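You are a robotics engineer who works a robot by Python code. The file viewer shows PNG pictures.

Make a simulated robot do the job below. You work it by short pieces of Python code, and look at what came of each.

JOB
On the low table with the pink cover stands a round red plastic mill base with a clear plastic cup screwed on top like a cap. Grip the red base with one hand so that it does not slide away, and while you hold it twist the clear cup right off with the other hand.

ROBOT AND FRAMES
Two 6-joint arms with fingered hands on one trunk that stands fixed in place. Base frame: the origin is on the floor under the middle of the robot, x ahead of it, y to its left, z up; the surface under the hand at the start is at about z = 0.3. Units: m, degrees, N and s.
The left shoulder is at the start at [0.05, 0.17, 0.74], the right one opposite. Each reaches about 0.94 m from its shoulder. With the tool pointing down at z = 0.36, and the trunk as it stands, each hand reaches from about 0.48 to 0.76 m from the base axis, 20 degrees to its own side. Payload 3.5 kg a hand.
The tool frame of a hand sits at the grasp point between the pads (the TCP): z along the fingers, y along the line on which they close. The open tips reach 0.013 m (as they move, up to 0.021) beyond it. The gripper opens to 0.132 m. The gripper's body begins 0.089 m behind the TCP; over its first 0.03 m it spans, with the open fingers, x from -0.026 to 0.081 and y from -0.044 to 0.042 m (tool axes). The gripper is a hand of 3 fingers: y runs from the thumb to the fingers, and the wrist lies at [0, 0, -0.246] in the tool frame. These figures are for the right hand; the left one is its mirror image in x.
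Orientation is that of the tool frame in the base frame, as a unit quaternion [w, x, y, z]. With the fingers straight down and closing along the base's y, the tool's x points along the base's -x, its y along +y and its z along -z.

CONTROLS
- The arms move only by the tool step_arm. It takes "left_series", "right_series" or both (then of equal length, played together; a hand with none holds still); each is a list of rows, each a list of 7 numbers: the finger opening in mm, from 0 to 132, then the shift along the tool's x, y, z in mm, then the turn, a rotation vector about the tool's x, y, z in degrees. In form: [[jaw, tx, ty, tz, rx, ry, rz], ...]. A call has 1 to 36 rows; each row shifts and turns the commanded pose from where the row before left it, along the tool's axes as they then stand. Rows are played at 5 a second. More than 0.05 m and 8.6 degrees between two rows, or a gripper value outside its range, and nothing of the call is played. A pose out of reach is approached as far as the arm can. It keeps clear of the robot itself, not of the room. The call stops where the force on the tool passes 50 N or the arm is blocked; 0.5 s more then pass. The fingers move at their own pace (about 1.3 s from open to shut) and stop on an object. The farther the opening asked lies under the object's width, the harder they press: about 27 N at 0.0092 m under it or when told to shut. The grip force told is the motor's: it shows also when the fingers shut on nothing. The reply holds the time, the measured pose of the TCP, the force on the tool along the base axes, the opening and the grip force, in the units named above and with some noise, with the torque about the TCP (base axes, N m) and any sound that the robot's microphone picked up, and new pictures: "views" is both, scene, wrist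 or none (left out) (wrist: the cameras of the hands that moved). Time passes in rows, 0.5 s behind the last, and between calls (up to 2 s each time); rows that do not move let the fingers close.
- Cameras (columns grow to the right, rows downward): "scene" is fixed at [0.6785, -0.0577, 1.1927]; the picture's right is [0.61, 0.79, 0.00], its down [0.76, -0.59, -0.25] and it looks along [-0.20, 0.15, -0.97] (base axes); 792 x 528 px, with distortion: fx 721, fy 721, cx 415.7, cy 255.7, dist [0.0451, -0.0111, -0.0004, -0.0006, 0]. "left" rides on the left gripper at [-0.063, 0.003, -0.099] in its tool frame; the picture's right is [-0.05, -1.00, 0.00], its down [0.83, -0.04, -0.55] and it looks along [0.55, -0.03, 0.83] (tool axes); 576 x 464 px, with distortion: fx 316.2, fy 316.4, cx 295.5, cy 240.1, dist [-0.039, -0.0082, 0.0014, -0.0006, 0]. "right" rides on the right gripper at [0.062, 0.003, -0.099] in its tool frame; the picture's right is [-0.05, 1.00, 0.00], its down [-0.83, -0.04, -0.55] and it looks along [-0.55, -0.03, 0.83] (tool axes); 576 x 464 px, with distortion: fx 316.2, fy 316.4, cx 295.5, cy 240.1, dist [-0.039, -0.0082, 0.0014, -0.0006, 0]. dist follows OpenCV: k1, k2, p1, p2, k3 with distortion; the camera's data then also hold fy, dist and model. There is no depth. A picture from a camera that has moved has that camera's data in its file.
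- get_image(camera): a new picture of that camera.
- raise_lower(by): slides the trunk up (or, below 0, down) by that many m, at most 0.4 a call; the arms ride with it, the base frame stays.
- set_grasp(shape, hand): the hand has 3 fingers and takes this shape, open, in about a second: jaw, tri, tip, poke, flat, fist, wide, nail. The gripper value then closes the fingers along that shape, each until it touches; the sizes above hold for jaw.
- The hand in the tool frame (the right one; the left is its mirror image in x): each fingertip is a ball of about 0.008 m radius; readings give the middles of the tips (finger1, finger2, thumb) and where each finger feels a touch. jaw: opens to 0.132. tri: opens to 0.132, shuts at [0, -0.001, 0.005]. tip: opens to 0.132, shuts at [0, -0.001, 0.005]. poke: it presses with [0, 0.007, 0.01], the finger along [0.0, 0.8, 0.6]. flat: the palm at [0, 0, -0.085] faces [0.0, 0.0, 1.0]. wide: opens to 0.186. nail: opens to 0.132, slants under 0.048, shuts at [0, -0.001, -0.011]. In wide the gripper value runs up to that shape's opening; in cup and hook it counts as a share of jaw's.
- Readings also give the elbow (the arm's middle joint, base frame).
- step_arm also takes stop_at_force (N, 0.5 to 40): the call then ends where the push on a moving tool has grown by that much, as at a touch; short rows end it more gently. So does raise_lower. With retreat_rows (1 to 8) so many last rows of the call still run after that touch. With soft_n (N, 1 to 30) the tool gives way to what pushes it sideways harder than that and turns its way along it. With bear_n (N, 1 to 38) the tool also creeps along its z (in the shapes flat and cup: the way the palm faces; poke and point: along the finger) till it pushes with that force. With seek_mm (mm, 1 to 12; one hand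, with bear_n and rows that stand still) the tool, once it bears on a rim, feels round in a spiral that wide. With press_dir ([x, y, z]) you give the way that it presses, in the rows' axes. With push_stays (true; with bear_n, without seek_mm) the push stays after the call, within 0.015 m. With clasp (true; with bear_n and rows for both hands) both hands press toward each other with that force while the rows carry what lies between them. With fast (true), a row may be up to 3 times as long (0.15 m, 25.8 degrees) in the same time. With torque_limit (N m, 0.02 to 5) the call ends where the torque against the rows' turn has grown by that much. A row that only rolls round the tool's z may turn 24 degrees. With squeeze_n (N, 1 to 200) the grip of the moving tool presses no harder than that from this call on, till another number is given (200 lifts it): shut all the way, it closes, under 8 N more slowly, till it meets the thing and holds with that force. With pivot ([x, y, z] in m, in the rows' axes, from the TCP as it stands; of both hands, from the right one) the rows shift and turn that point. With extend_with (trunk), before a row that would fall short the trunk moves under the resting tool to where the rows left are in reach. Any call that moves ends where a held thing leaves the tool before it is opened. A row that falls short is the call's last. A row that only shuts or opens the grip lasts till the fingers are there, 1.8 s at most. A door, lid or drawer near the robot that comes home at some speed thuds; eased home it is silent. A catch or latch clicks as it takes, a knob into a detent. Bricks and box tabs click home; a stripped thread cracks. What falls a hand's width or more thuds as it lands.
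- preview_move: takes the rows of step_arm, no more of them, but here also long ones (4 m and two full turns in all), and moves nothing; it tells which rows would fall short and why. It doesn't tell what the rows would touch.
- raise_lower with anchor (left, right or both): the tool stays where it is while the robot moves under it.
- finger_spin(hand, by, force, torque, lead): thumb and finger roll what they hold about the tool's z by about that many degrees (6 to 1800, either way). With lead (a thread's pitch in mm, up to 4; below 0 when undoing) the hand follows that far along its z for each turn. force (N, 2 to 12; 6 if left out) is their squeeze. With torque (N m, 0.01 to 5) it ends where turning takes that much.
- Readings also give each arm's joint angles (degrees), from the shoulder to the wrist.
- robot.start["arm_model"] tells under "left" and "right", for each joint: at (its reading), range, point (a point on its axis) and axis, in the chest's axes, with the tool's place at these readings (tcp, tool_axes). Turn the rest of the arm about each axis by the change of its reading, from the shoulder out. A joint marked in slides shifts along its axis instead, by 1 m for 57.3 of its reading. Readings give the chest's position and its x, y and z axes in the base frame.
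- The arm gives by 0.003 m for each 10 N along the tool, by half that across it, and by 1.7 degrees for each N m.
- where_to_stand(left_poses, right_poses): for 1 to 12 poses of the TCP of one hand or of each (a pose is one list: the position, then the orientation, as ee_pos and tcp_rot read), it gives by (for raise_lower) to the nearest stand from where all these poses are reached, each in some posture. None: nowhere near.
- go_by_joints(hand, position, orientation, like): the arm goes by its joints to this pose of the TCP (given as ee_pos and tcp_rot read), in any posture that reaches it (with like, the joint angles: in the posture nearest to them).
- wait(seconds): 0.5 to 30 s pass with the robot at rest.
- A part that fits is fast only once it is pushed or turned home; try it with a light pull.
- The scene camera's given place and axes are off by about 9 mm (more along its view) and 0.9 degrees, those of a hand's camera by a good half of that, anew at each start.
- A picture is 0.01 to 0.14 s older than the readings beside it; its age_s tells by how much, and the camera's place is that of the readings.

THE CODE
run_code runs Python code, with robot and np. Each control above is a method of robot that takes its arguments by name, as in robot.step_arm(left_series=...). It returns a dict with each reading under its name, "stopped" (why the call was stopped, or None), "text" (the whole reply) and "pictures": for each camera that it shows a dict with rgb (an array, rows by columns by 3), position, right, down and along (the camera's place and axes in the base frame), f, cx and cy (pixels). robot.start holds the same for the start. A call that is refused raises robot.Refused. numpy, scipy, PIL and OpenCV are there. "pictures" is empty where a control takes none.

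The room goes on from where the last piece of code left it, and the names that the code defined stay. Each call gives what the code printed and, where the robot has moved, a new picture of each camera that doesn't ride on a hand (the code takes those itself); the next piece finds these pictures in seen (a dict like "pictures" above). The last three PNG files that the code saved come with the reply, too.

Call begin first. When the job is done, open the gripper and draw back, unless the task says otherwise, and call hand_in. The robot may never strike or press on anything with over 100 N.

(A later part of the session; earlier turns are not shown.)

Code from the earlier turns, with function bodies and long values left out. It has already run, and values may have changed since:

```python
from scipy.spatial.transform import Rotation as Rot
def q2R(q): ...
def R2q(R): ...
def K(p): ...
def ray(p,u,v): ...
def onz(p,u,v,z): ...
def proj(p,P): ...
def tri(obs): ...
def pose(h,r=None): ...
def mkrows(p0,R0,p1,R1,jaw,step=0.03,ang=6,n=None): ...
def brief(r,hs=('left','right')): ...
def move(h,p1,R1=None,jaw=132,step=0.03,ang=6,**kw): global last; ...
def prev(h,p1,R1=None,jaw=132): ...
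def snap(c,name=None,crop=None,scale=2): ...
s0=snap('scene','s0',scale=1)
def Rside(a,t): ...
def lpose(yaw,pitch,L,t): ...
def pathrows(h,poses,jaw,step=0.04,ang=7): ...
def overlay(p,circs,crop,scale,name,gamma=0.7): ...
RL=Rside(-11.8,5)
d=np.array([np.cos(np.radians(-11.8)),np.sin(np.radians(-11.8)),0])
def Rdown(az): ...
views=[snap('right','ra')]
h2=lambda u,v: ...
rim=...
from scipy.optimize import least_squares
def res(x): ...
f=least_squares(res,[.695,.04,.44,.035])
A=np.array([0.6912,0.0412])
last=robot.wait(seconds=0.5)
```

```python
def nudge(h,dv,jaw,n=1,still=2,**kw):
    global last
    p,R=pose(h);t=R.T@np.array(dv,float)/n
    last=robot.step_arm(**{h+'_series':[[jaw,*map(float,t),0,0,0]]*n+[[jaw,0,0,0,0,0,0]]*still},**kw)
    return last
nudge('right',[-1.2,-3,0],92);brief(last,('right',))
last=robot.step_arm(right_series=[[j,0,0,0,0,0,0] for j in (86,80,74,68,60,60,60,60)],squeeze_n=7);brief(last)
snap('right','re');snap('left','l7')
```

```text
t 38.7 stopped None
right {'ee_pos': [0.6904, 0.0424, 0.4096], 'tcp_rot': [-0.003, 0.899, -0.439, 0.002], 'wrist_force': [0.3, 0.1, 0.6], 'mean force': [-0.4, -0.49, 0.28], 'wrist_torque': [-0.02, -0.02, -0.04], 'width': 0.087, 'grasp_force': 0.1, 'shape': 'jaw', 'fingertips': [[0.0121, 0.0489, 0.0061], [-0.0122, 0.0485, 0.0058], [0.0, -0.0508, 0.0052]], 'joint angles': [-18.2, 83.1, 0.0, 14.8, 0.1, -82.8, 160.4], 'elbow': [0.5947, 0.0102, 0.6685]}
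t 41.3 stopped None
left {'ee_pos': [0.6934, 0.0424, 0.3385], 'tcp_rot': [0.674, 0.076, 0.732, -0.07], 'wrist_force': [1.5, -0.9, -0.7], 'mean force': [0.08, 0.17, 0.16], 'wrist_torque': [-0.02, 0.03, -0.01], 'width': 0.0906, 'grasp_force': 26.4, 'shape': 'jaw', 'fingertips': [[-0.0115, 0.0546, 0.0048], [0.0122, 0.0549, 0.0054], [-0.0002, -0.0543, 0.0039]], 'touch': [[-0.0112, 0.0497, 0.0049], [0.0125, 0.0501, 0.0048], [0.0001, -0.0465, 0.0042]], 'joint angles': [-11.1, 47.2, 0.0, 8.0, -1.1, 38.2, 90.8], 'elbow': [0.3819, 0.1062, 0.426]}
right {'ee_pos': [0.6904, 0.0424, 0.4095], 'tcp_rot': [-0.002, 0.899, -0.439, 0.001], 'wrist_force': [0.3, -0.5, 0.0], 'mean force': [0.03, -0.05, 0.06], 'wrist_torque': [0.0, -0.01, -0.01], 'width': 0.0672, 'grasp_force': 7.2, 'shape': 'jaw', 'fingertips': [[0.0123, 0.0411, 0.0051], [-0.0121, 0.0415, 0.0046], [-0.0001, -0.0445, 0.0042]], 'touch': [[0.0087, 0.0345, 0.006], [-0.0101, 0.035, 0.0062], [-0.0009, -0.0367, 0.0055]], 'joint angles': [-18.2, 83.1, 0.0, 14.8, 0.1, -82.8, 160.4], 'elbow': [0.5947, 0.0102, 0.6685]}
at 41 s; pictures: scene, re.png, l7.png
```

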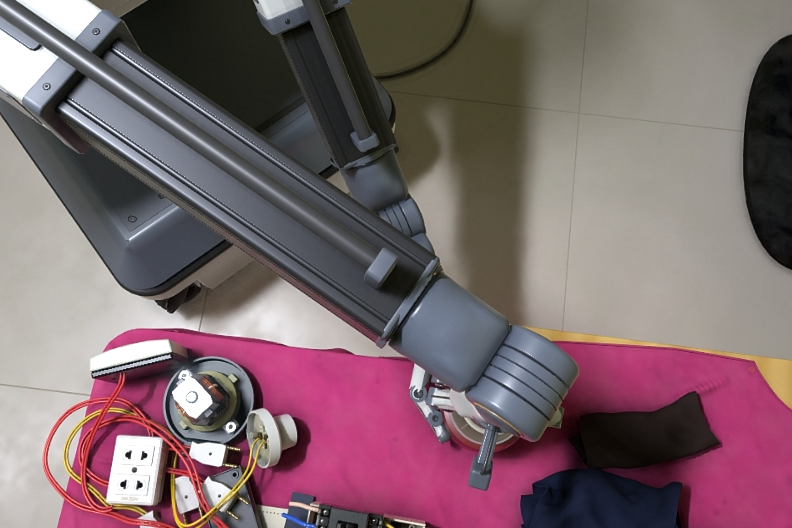

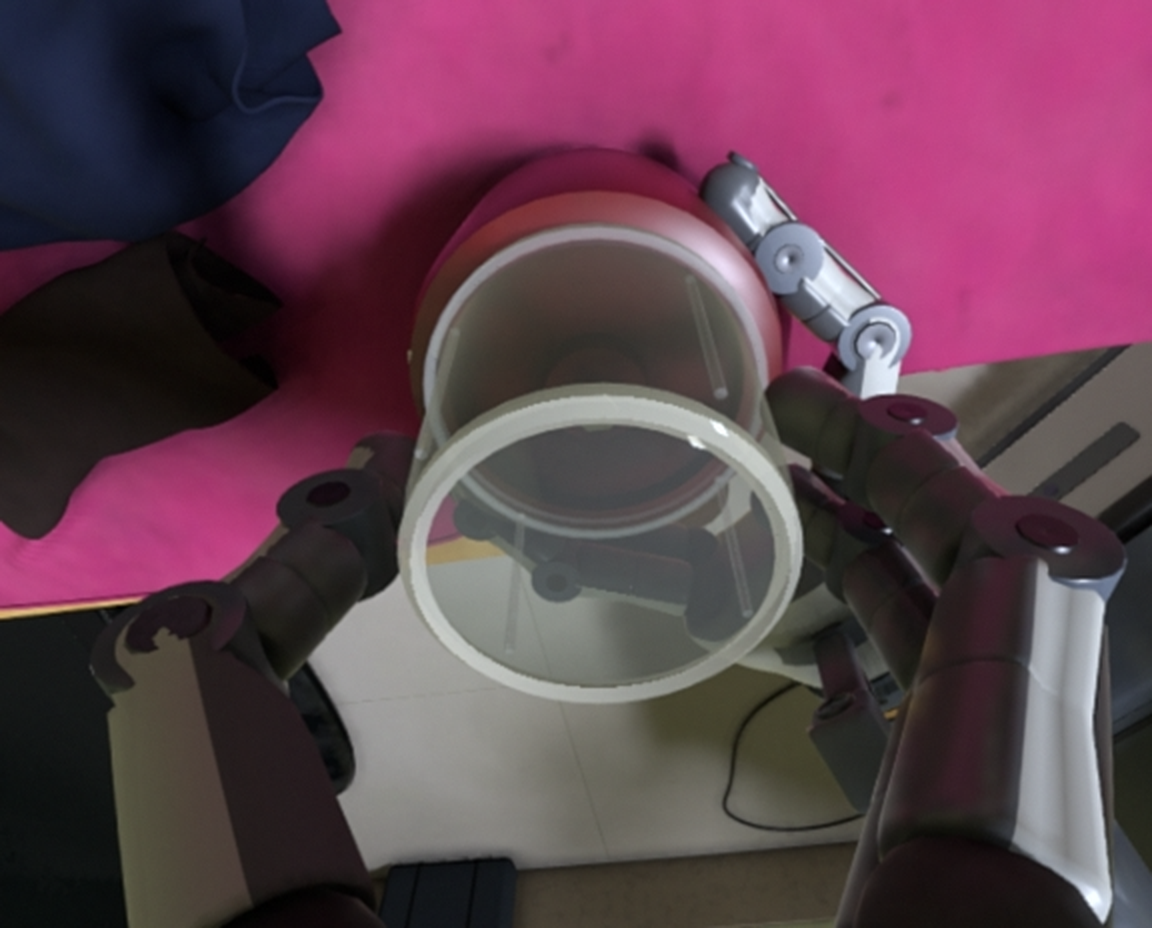

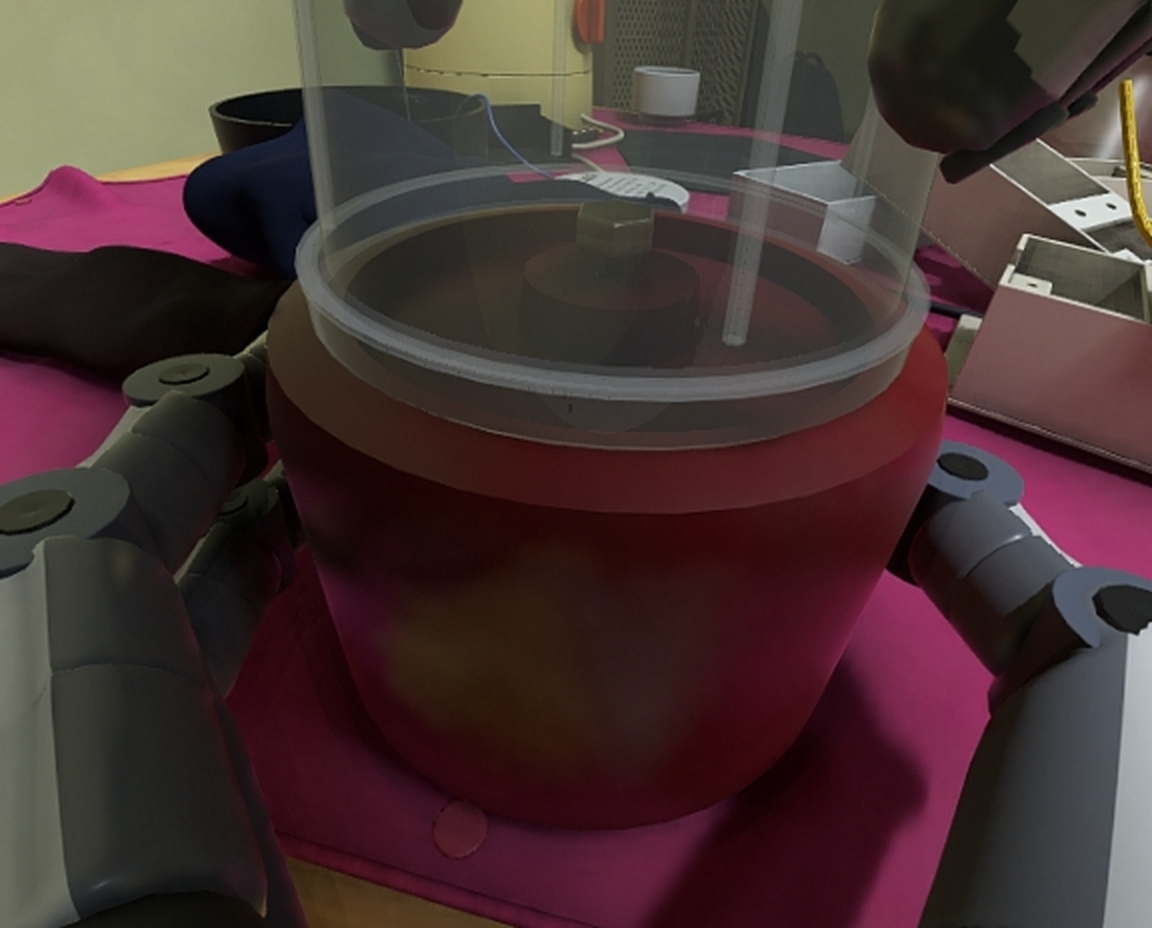

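```python
def st(r):
    print('t',r['time'],'stop',r['stopped'])
    for h in ('left','right'):
        print(' ',h,'p',r[h+'_ee_pos'],'F',r.get(h+'_mean force',r[h+'_wrist_force']),'T',r[h+'_wrist_torque'],'w',r[h+'_width'],'g',r[h+'_grasp_force'],'j7',r[h+'_joint angles'][6])
        print('     touch',r.get(h+'_touch'))
    for l in r['text'].split('\n'):
        if 'sound' in l or 'heard' in l or 'micro' in l: print(l)
last=robot.step_arm(right_series=[[50,0,0,0,0,0,0]]*4,squeeze_n=200);st(last)
last=robot.step_arm(right_series=[[50,0,0,0,0,0,-2.5]]*8+[[50,0,0,0,0,0,0]]*3,torque_limit=2.0);st(last)
snap('right','re');snap('left','l7')
```

```text
t 42.3 stop None
  left p [0.6933, 0.0424, 0.3387] F [-0.24, 0.21, -0.06] T [0.01, -0.02, 0.02] w 0.0905 g 27.0 j7 90.7
     touch [[-0.0114, 0.05, 0.0054], [0.0126, 0.0497, 0.0048], [-0.0003, -0.0481, 0.0035]]
  right p [0.6905, 0.0425, 0.4096] F [-0.11, -0.03, 0.08] T [-0.02, -0.02, -0.03] w 0.0649 g 27.0 j7 160.4
     touch [[0.011, 0.0345, 0.0063], [-0.0103, 0.0366, 0.0046], [-0.0013, -0.0363, 0.0038]]
t 44.6 stop None
  left p [0.6933, 0.0422, 0.3387] F [-0.65, -1.38, -0.22] T [0.06, 0.03, 0.11] w 0.09 g 26.5 j7 90.2
     touch [[-0.0112, 0.0494, 0.0046], [0.0121, 0.0507, 0.0053], [-0.0001, -0.0494, 0.0035]]
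  right p [0.6907, 0.0412, 0.411] F [0.72, 1.21, -0.1] T [0.02, -0.04, -0.11] w 0.0649 g 26.6 j7 140.7
     touch [[0.0094, 0.0347, 0.006], [-0.0109, 0.0358, 0.0052], [-0.0012, -0.0372, 0.0038]]
at 45 s; pictures: scene, re.png, l7.png
```

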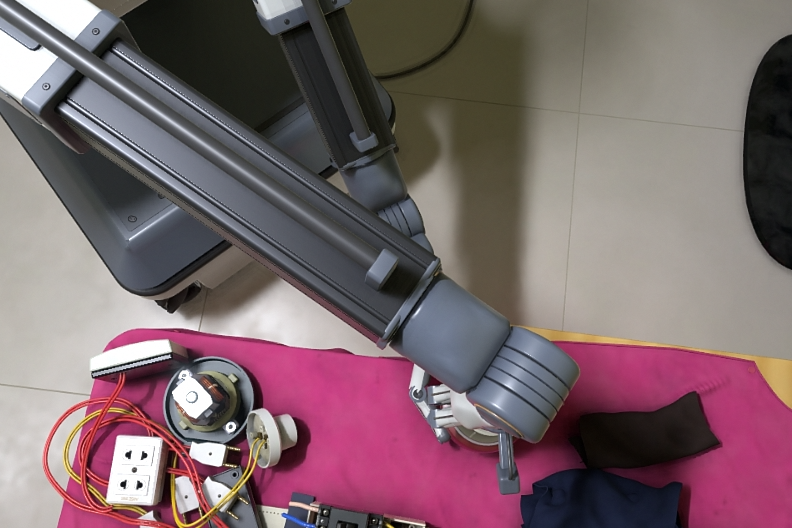

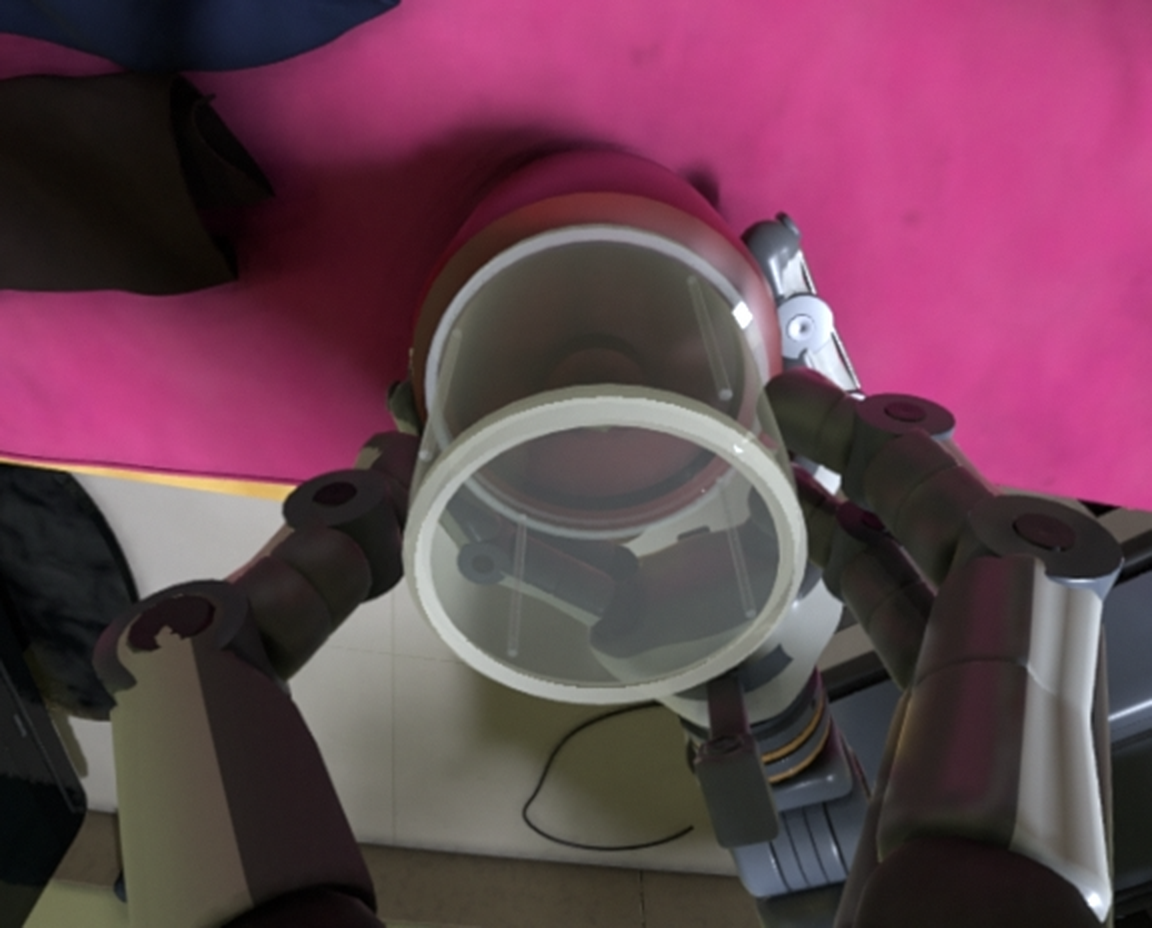

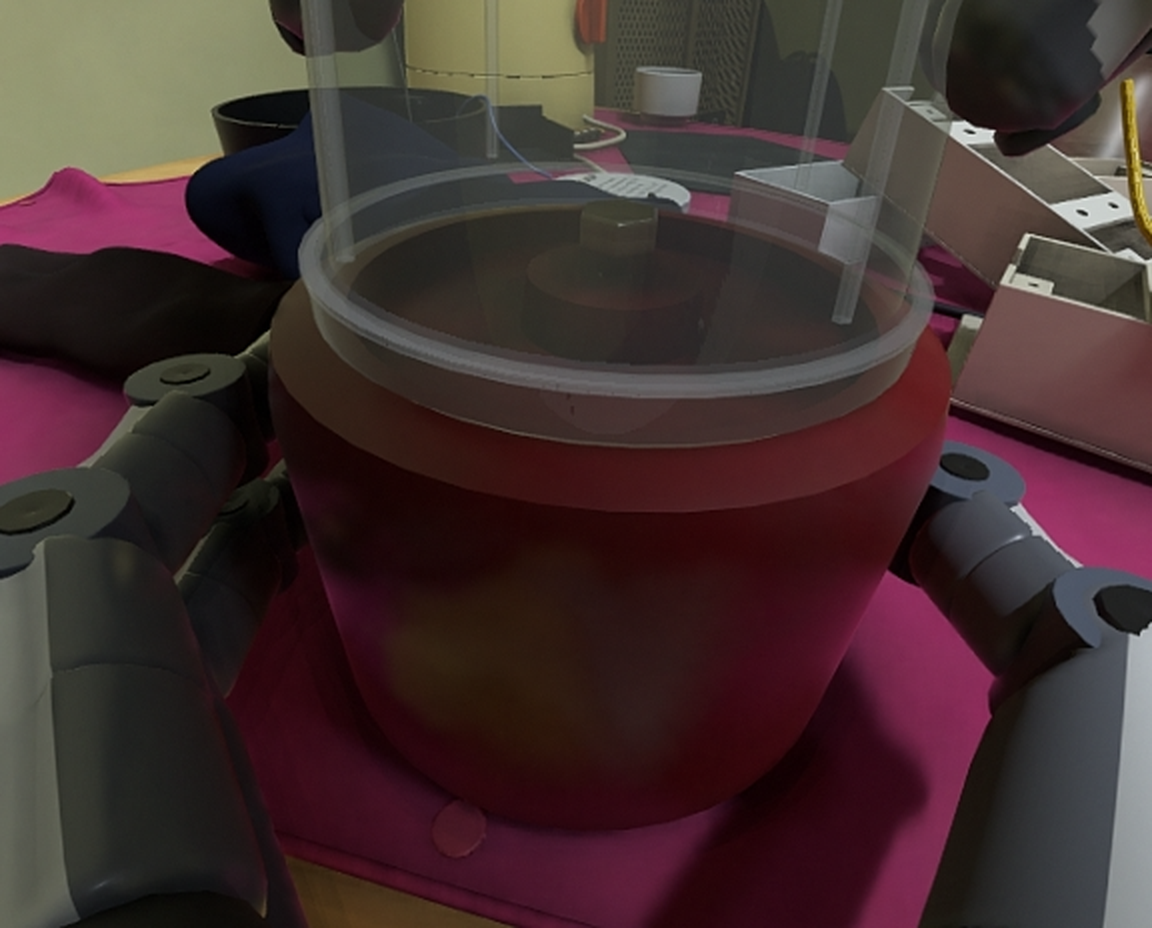

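```python
def turn(deg,lift=0.3):
    global last
    F=np.array(last.get('right_mean force',[0,0,0]))
    dv=np.array([F[0]*0.15,F[1]*0.15,F[2]*0.3+lift]); dv=np.clip(dv,-1.5,1.5)
    p,R=pose('right');n=int(np.ceil(deg/5));rows=[]
    for i in range(n):
        t=R.T@dv/n;rows.append([50,*map(float,t),0,0,-deg/n]);R=R@Rot.from_euler('z',-deg/n,degrees=True).as_matrix()
    last=robot.step_arm(right_series=rows+[[50,0,0,0,0,0,0]]*3,torque_limit=1.0);st(last)
    F=np.array(last.get('right_mean force',last['right_wrist_force']))
    return not last['stopped'] and np.linalg.norm(F)<10
for i in range(3):
    if not turn(40):break
snap('right','re');snap('left','l7')
```

```text
t 46.9 stop None
  left p [0.6933, 0.0422, 0.3383] F [-0.21, -1.46, 0.01] T [0.07, 0.0, 0.02] w 0.0899 g 26.7 j7 90.6
     touch [[-0.0107, 0.0491, 0.0056], [0.0125, 0.049, 0.0051], [-0.0002, -0.0491, 0.0038]]
  right p [0.6911, 0.0416, 0.4109] F [0.15, 1.05, 1.75] T [-0.04, -0.01, -0.03] w 0.0649 g 26.4 j7 100.4
     touch [[0.0093, 0.0348, 0.0063], [-0.0118, 0.0361, 0.0056], [-0.0005, -0.0365, 0.0046]]
t 49.3 stop None
  left p [0.6933, 0.0422, 0.3388] F [-0.07, -0.27, -0.05] T [0.04, 0.0, -0.01] w 0.0899 g 27.3 j7 90.6
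     touch [[-0.0106, 0.0494, 0.0048], [0.0117, 0.0494, 0.0049], [-0.0003, -0.0486, 0.0038]]
  right p [0.6919, 0.0409, 0.4119] F [0.29, 0.61, -0.66] T [-0.03, -0.05, -0.03] w 0.0649 g 26.9 j7 60.4
     touch [[0.01, 0.0357, 0.0057], [-0.011, 0.0356, 0.0049], [-0.0004, -0.0369, 0.0042]]
t 51.6 stop None
  left p [0.6934, 0.0424, 0.3384] F [0.37, -2.27, 0.08] T [0.06, 0.03, 0.0] w 0.0899 g 26.8 j7 90.6
     touch [[-0.0113, 0.0486, 0.0048], [0.0119, 0.0494, 0.0053], [-0.0001, -0.0492, 0.0031]]
  right p [0.692, 0.0409, 0.4118] F [-0.41, 1.97, 1.02] T [0.01, -0.04, -0.02] w 0.0649 g 27.2 j7 20.4
     touch [[0.0109, 0.0352, 0.0063], [-0.0112, 0.0358, 0.0048], [-0.0015, -0.0371, 0.0036]]
at 52 s; pictures: scene, re.png, l7.png
```

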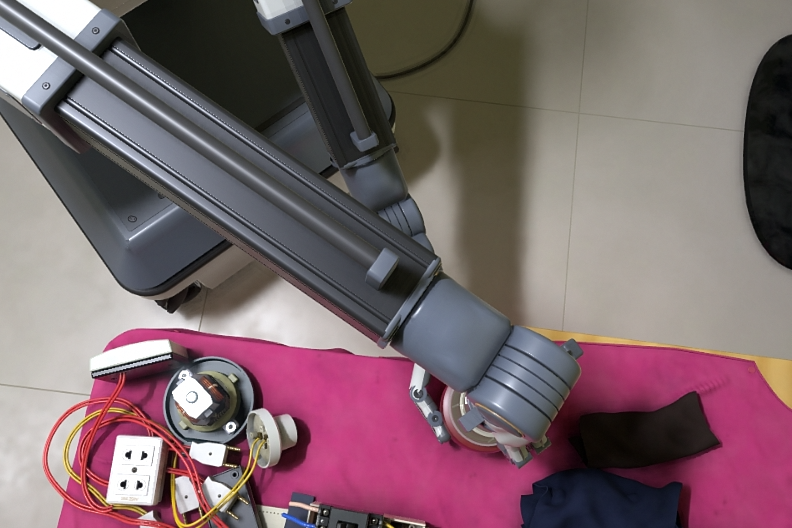

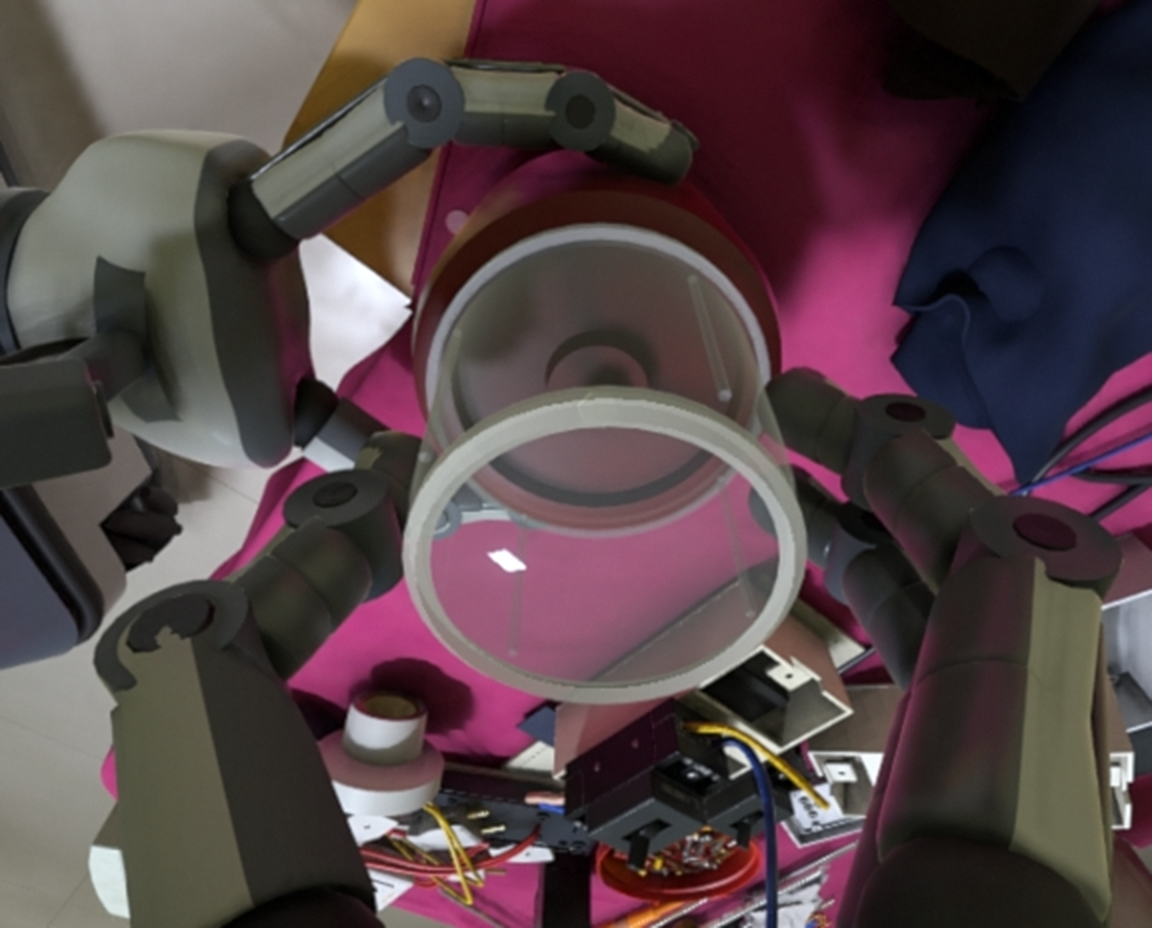

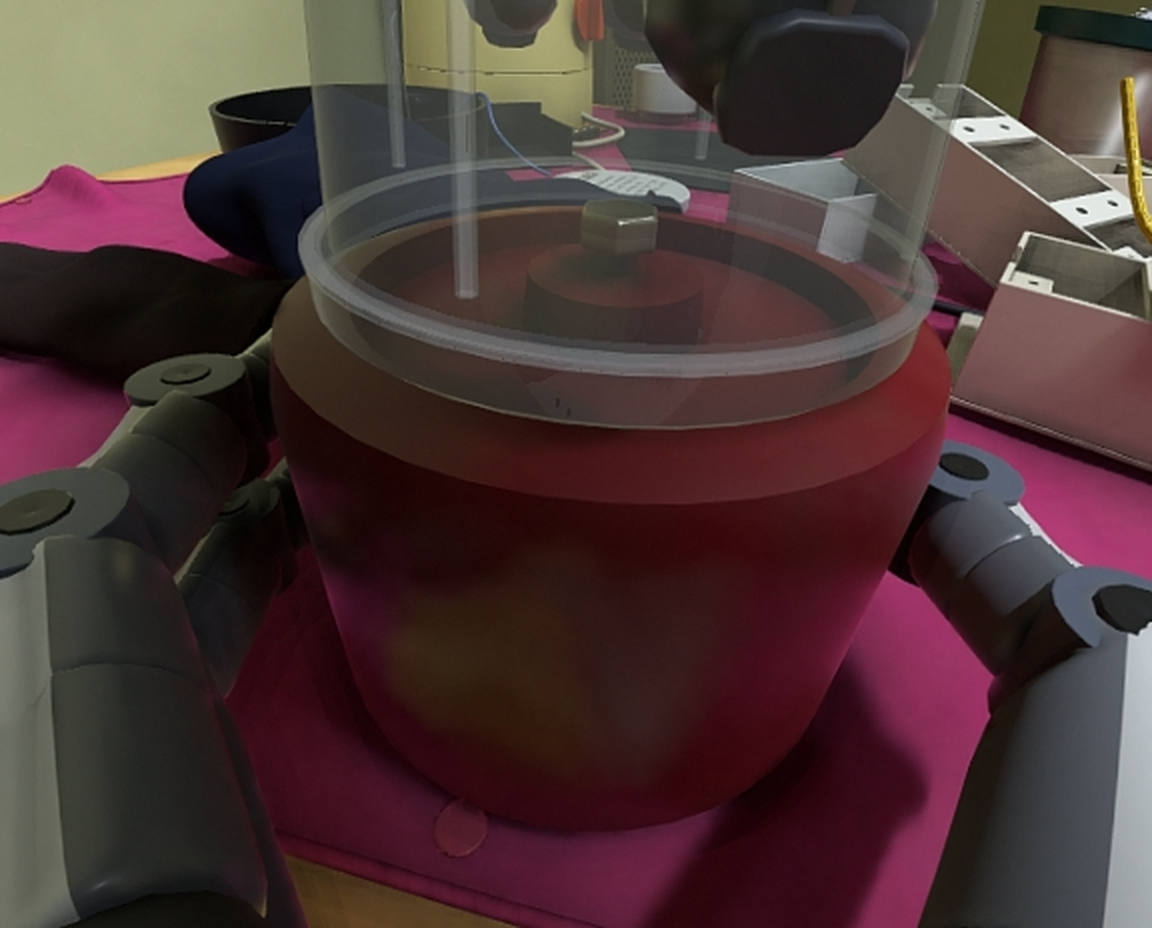

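```python
for i in range(4):
    if not turn(45,0.35):break
snap('right','re');snap('left','l7')
```

```text
t 54.1 stop None
  left p [0.6933, 0.0428, 0.3383] F [0.14, -0.71, -0.25] T [0.01, 0.02, 0.04] w 0.0899 g 27.3 j7 90.8
     touch [[-0.0112, 0.049, 0.0057], [0.012, 0.0491, 0.0047], [0.0007, -0.0486, 0.0046]]
  right p [0.6916, 0.0409, 0.4121] F [-0.2, 1.3, 1.17] T [0.07, -0.06, 0.0] w 0.0648 g 27.2 j7 -24.7
     touch [[0.0101, 0.0359, 0.006], [-0.011, 0.0368, 0.0051], [-0.0009, -0.0372, 0.0032]]
t 56.6 stop None
  left p [0.692, 0.0401, 0.3391] F [0.18, -0.22, -0.14] T [0.01, 0.03, -0.03] w 0.0899 g 26.6 j7 90.8
     touch [[-0.0113, 0.0483, 0.0048], [0.012, 0.0489, 0.005], [-0.0005, -0.0488, 0.0042]]
  right p [0.6917, 0.0417, 0.4123] F [-0.05, 0.51, -0.59] T [0.03, 0.02, 0.02] w 0.0648 g 26.7 j7 -69.9
     touch [[0.0103, 0.0352, 0.0056], [-0.0104, 0.0367, 0.0052], [-0.0007, -0.0367, 0.0036]]
t 59.1 stop None
  left p [0.6919, 0.0401, 0.339] F [0.36, -0.08, 0.35] T [0.02, -0.01, 0.02] w 0.0899 g 26.7 j7 90.8
     touch [[-0.0108, 0.0495, 0.0039], [0.0122, 0.0491, 0.005], [-0.0001, -0.0489, 0.0041]]
  right p [0.6914, 0.0415, 0.4123] F [-0.34, 0.14, -1.09] T [0.03, 0.0, 0.01] w 0.0648 g 27.1 j7 -114.6
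     touch [[0.0106, 0.0348, 0.0053], [-0.0112, 0.0361, 0.0049], [-0.0008, -0.0368, 0.0032]]
t 61.7 stop None
  left p [0.6919, 0.0402, 0.339] F [-0.13, 0.09, -0.03] T [-0.09, 0.01, 0.0] w 0.0899 g 26.9 j7 90.8
     touch [[-0.0107, 0.0488, 0.0055], [0.0114, 0.0497, 0.0051], [0.0003, -0.0497, 0.0041]]
  right p [0.6918, 0.0417, 0.4129] F [0.02, -0.18, -0.16] T [0.0, 0.02, 0.04] w 0.0648 g 27.0 j7 -159.6
     touch [[0.0102, 0.0353, 0.006], [-0.0114, 0.0353, 0.0045], [-0.001, -0.0372, 0.0045]]
at 62 s; pictures: scene, re.png, l7.png
```

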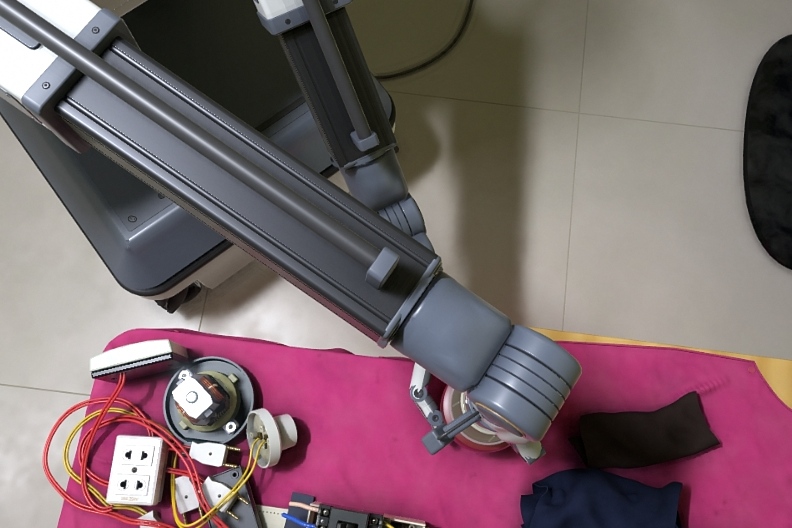

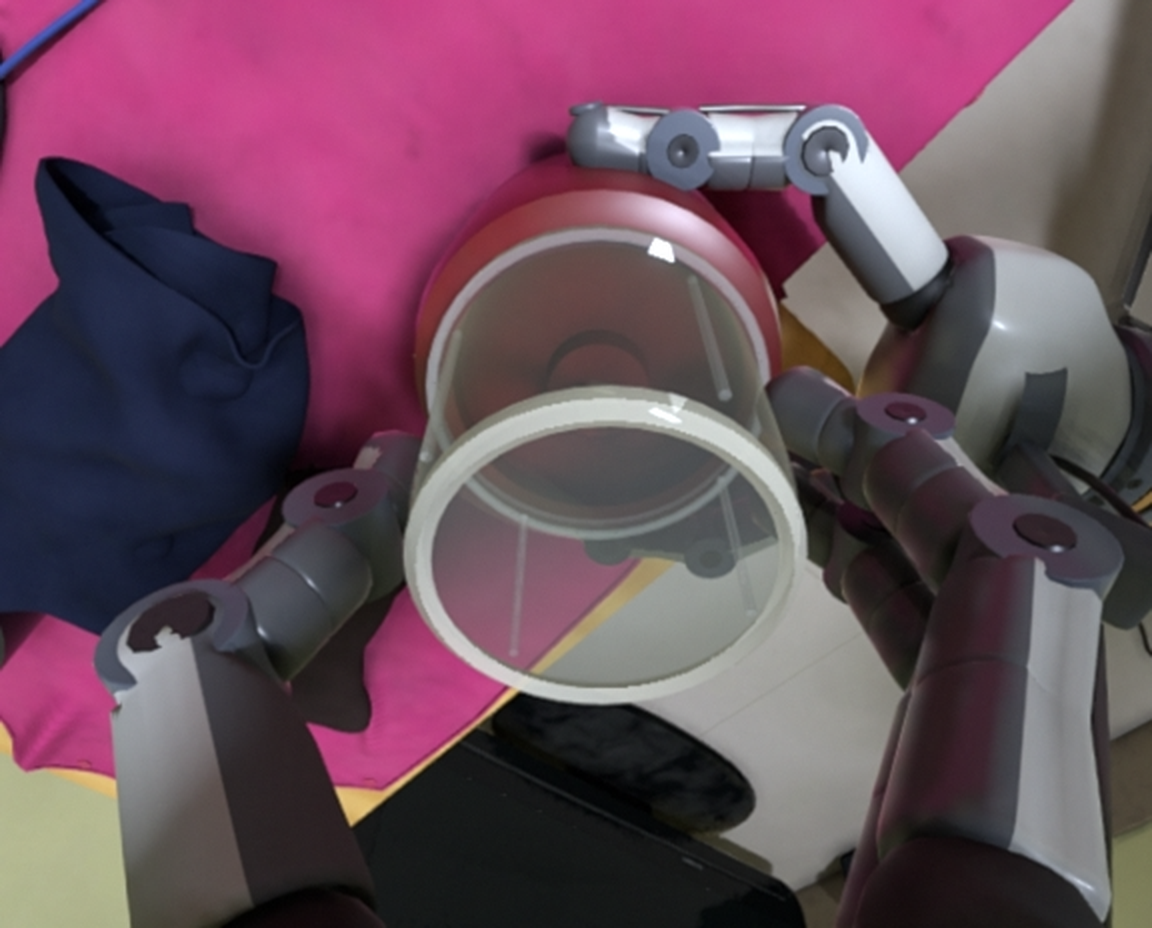

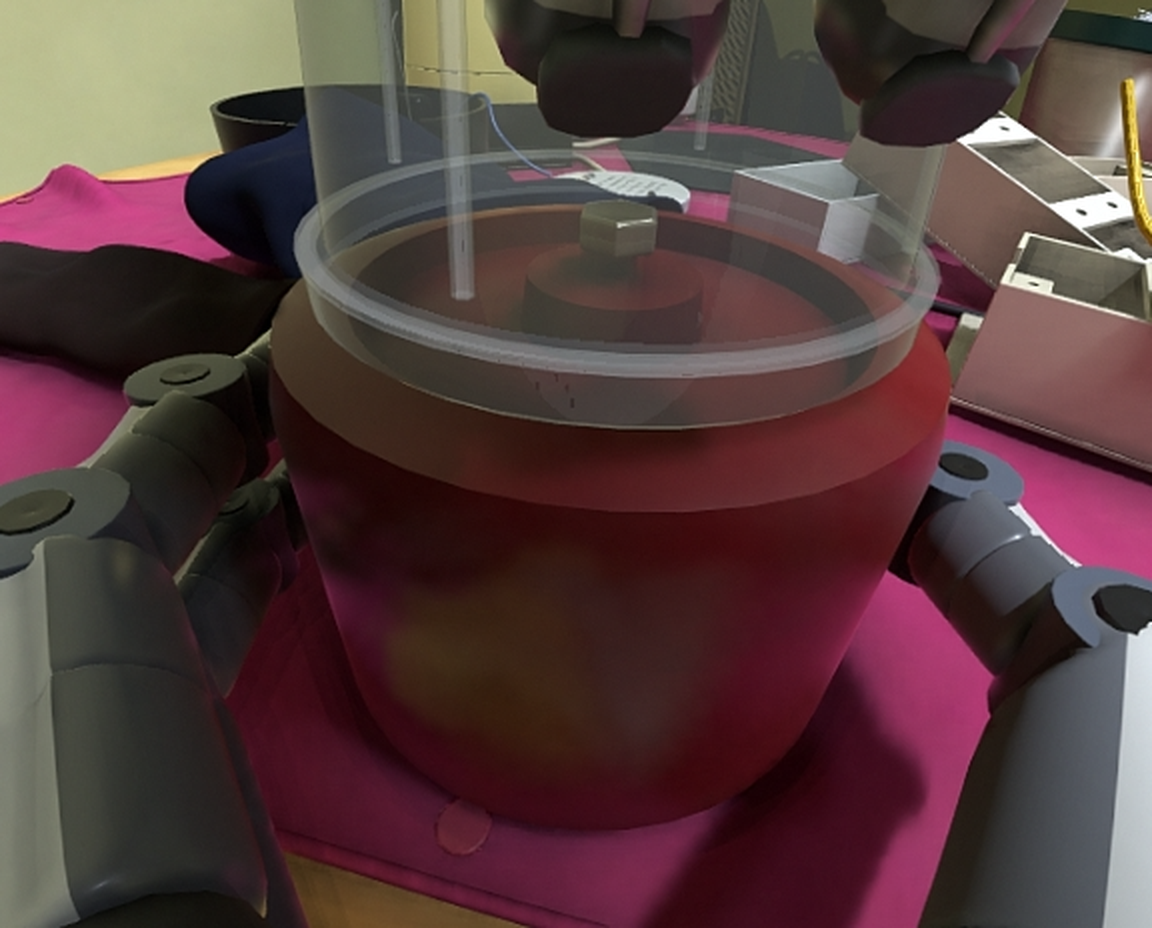

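```python
last=robot.step_arm(right_series=[[50,0,0,-1,0,0,0]]*5+[[50,0,0,0,0,0,0]]*3,stop_at_force=5);st(last)
snap('left','l7')
```

```text
t 63.5 stop None
  left p [0.6919, 0.0401, 0.3391] F [0.01, 0.12, -0.21] T [0.01, 0.03, -0.04] w 0.0899 g 26.9 j7 90.8
     touch [[-0.0103, 0.0492, 0.0047], [0.0118, 0.0481, 0.005], [-0.0005, -0.0494, 0.0042]]
  right p [0.6914, 0.0415, 0.4181] F [0.12, -0.09, -0.46] T [0.0, 0.01, -0.01] w 0.0648 g 27.1 j7 -159.6
     touch [[0.01, 0.0352, 0.0054], [-0.0112, 0.0362, 0.0047], [-0.0007, -0.0369, 0.0043]]
at 64 s; pictures: scene, l7.png
```

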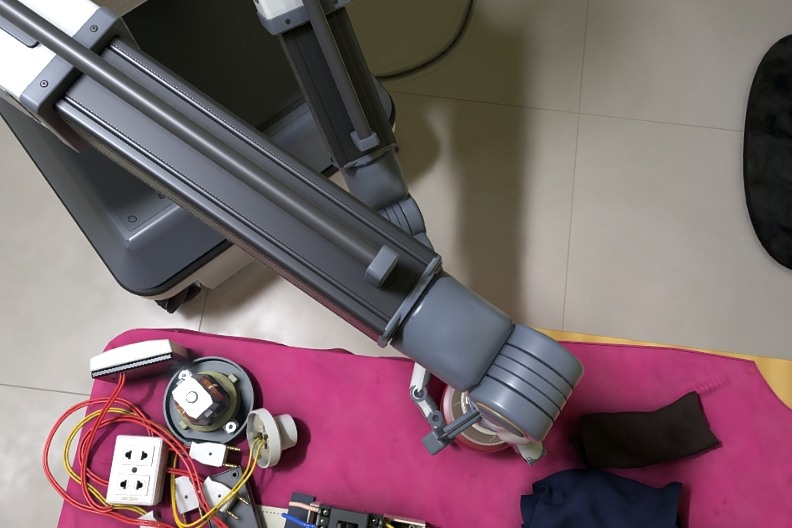

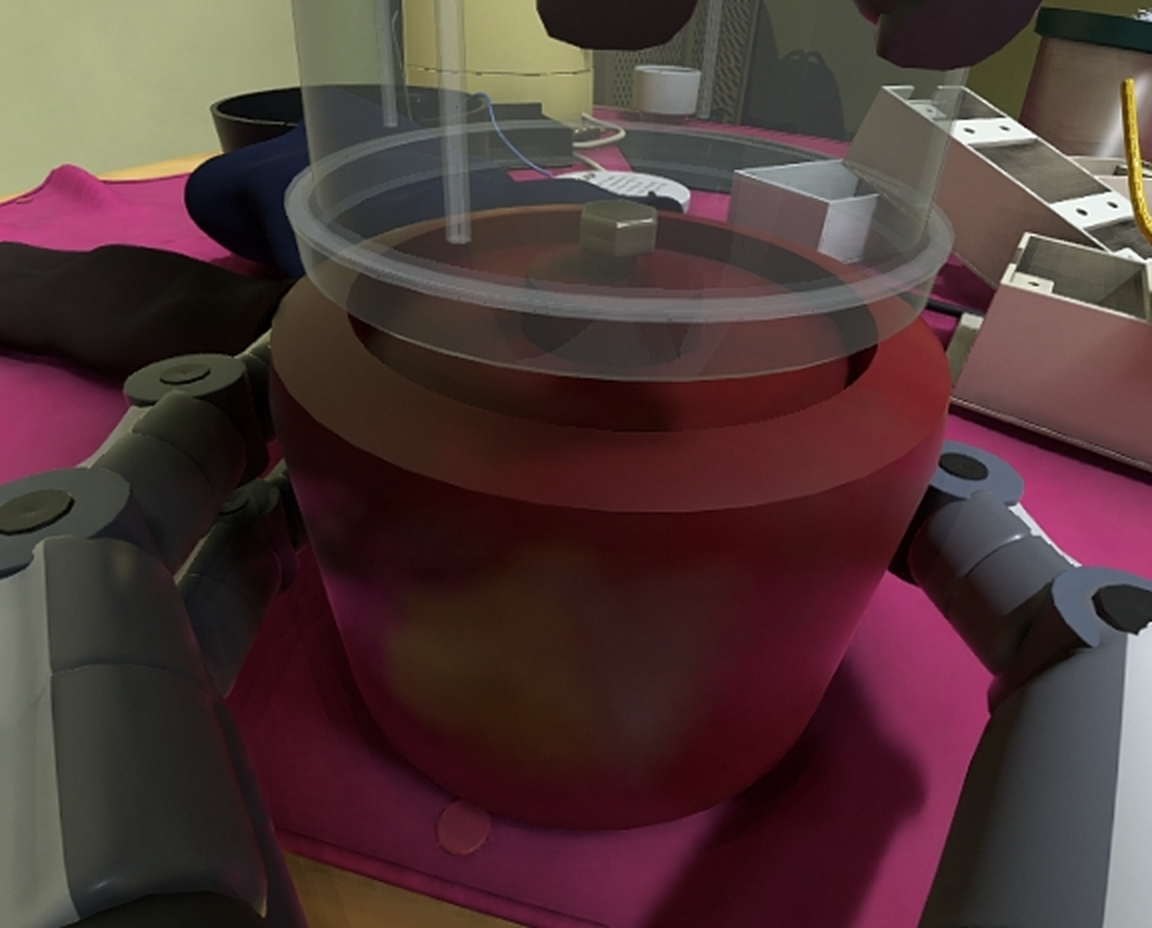

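```python
last=robot.step_arm(right_series=[[50,0,0,-5,0,0,0]]*3+[[50,0,0,-10,0,0,0]]*5,stop_at_force=6);st(last)
snap('left','l8')
spot=onz(s0,360+6.5,426-8.5,0.302);print(spot)
for u,v in [(297,430),(365,356),(400,513),(320,500)]: print(onz(s0,u+6.5,v-8.5,0.31))
if not last['stopped']:
    move('right',[spot[0],spot[1],0.48],Rdown(232),jaw=50,step=0.02)
    snap('right','rf')
```

```text
t 66.6 stop None
  left p [0.6919, 0.0401, 0.3391] F [-0.3, 0.2, -0.7] T [0.0, 0.02, -0.02] w 0.0899 g 27.2 j7 90.8
     touch [[-0.0109, 0.0491, 0.0054], [0.0119, 0.049, 0.0054], [0.0, -0.049, 0.004]]
  right p [0.6897, 0.0404, 0.4829] F [0.0, -0.7, -0.3] T [-0.01, 0.0, -0.03] w 0.0648 g 26.7 j7 -159.7
     touch [[0.0095, 0.0346, 0.0054], [-0.0112, 0.036, 0.0052], [-0.001, -0.0365, 0.0034]]
[ 0.61795724 -0.08560594  0.302     ]
[ 0.57616355 -0.14719547  0.31      ]
[ 0.55545186 -0.03064065  0.31      ]
[ 0.72517932 -0.10726974  0.31      ]
[ 0.65689165 -0.17182726  0.31      ]
t 68.6 stopped None
right {'ee_pos': [0.6192, -0.0842, 0.4812], 'tcp_rot': [0.0, -0.437, 0.899, 0.002], 'wrist_force': [0.1, 0.6, -0.4], 'wrist_torque': [0.02, -0.02, 0.02], 'width': 0.0648, 'grasp_force': 26.9, 'shape': 'jaw', 'fingertips': [[0.012, 0.0391, 0.0048], [-0.0121, 0.0415, 0.0046], [0.0011, -0.042, 0.0038]], 'touch': [[0.0099, 0.0349, 0.0059], [-0.0113, 0.0367, 0.0053], [-0.0006, -0.0372, 0.0045]], 'joint angles': [-8.5, 88.8, 0.0, 8.9, 0.2, -88.8, -133.4], 'elbow': [0.5207, -0.0996, 0.7283]}
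at 69 s; pictures: scene, l8.png, rf.png
```

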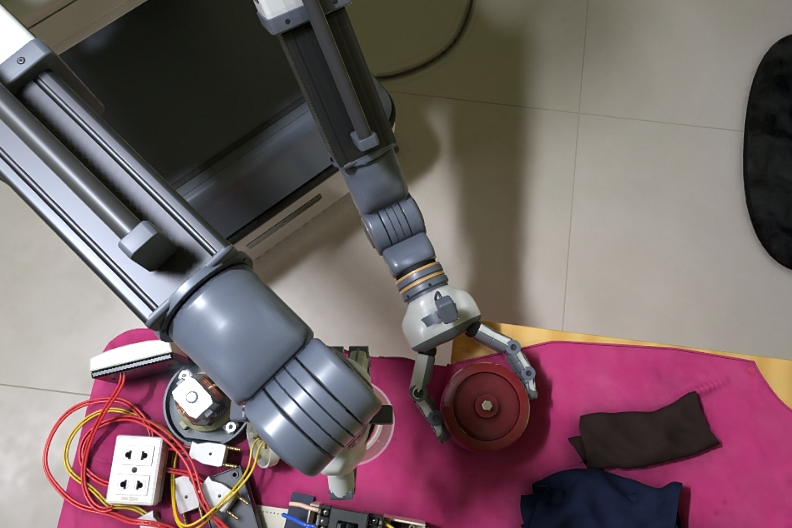

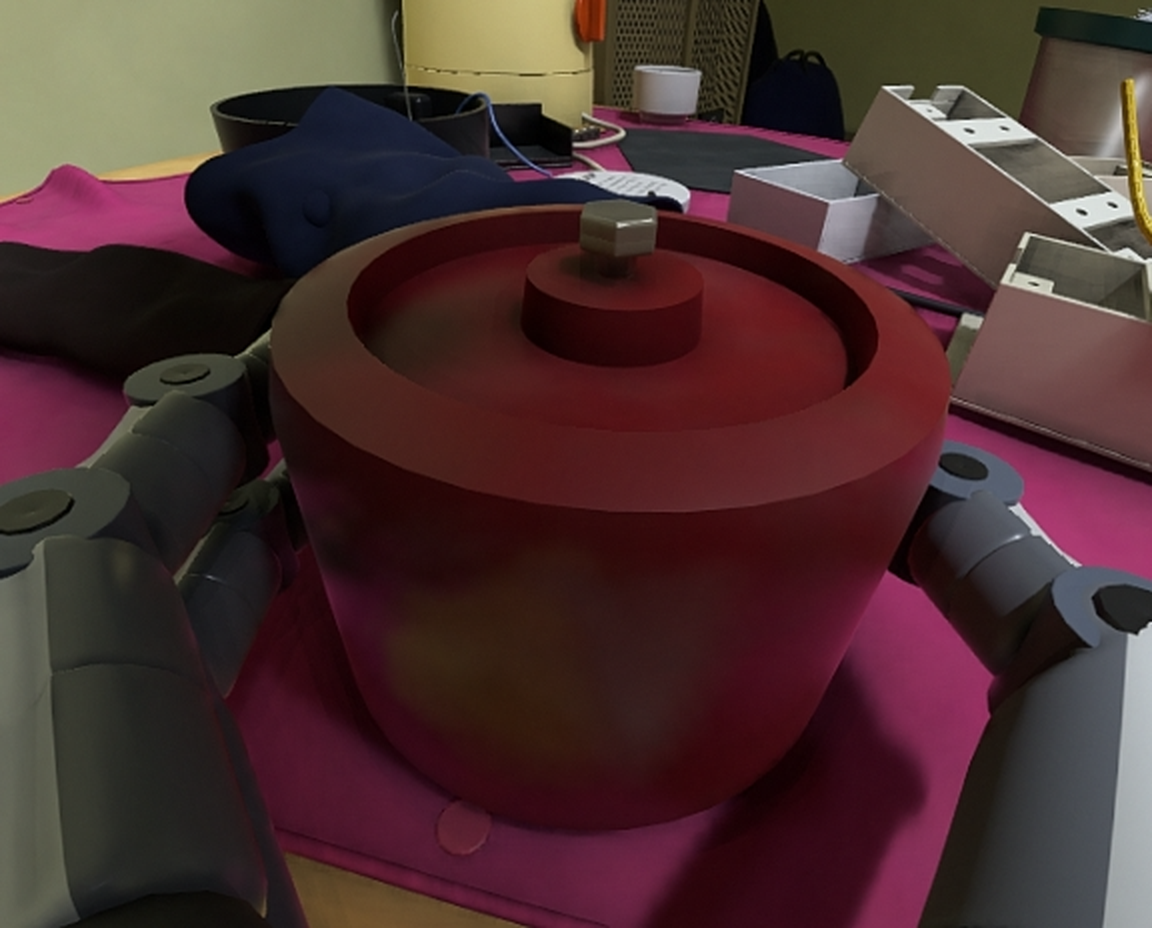

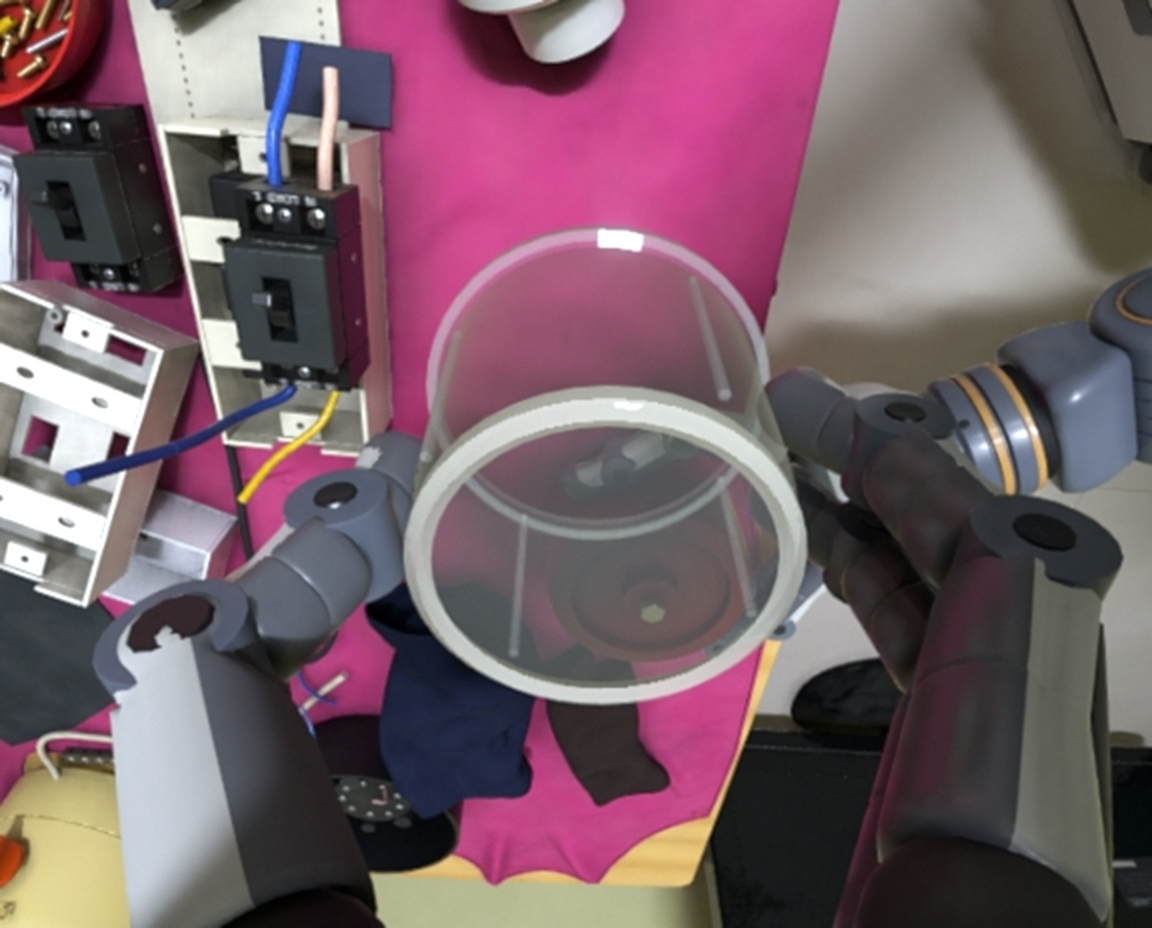

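```python
last=robot.step_arm(left_series=[[j,0,0,0,0,0,0] for j in (92,98,104,112,122,132,132)]);st(last)
p,R=pose('left')
move('left',p-0.11*d+[0,0,0.02],RL,step=0.012,stop_at_force=6)
snap('left','l9')
```

```text
t 71.2 stop None
  left p [0.6918, 0.0401, 0.3395] F [-0.28, 0.06, -0.17] T [-0.01, -0.01, -0.02] w 0.1319 g 0.0 j7 90.8
     touch None
  right p [0.6194, -0.0839, 0.4812] F [-0.01, 0.06, -0.63] T [0.01, 0.03, 0.0] w 0.0648 g 27.7 j7 -133.4
     touch [[0.0106, 0.0354, 0.006], [-0.0106, 0.036, 0.0047], [-0.001, -0.0365, 0.0038]]
t 76.1 stopped None
left {'ee_pos': [0.5851, 0.0633, 0.3588], 'tcp_rot': [0.674, 0.075, 0.732, -0.069], 'wrist_force': [0.5, -0.1, 0.1], 'wrist_torque': [0.0, 0.0, -0.02], 'width': 0.1319, 'grasp_force': 0.0, 'shape': 'jaw', 'fingertips': [[-0.0121, 0.0739, 0.0055], [0.0126, 0.0736, 0.0055], [-0.0003, -0.0759, 0.0038]], 'joint angles': [-10.9, 39.9, 0.0, 2.8, -1.2, 45.5, 90.8], 'elbow': [0.2811, 0.1264, 0.4574]}
at 76 s; pictures: scene, l9.png
```

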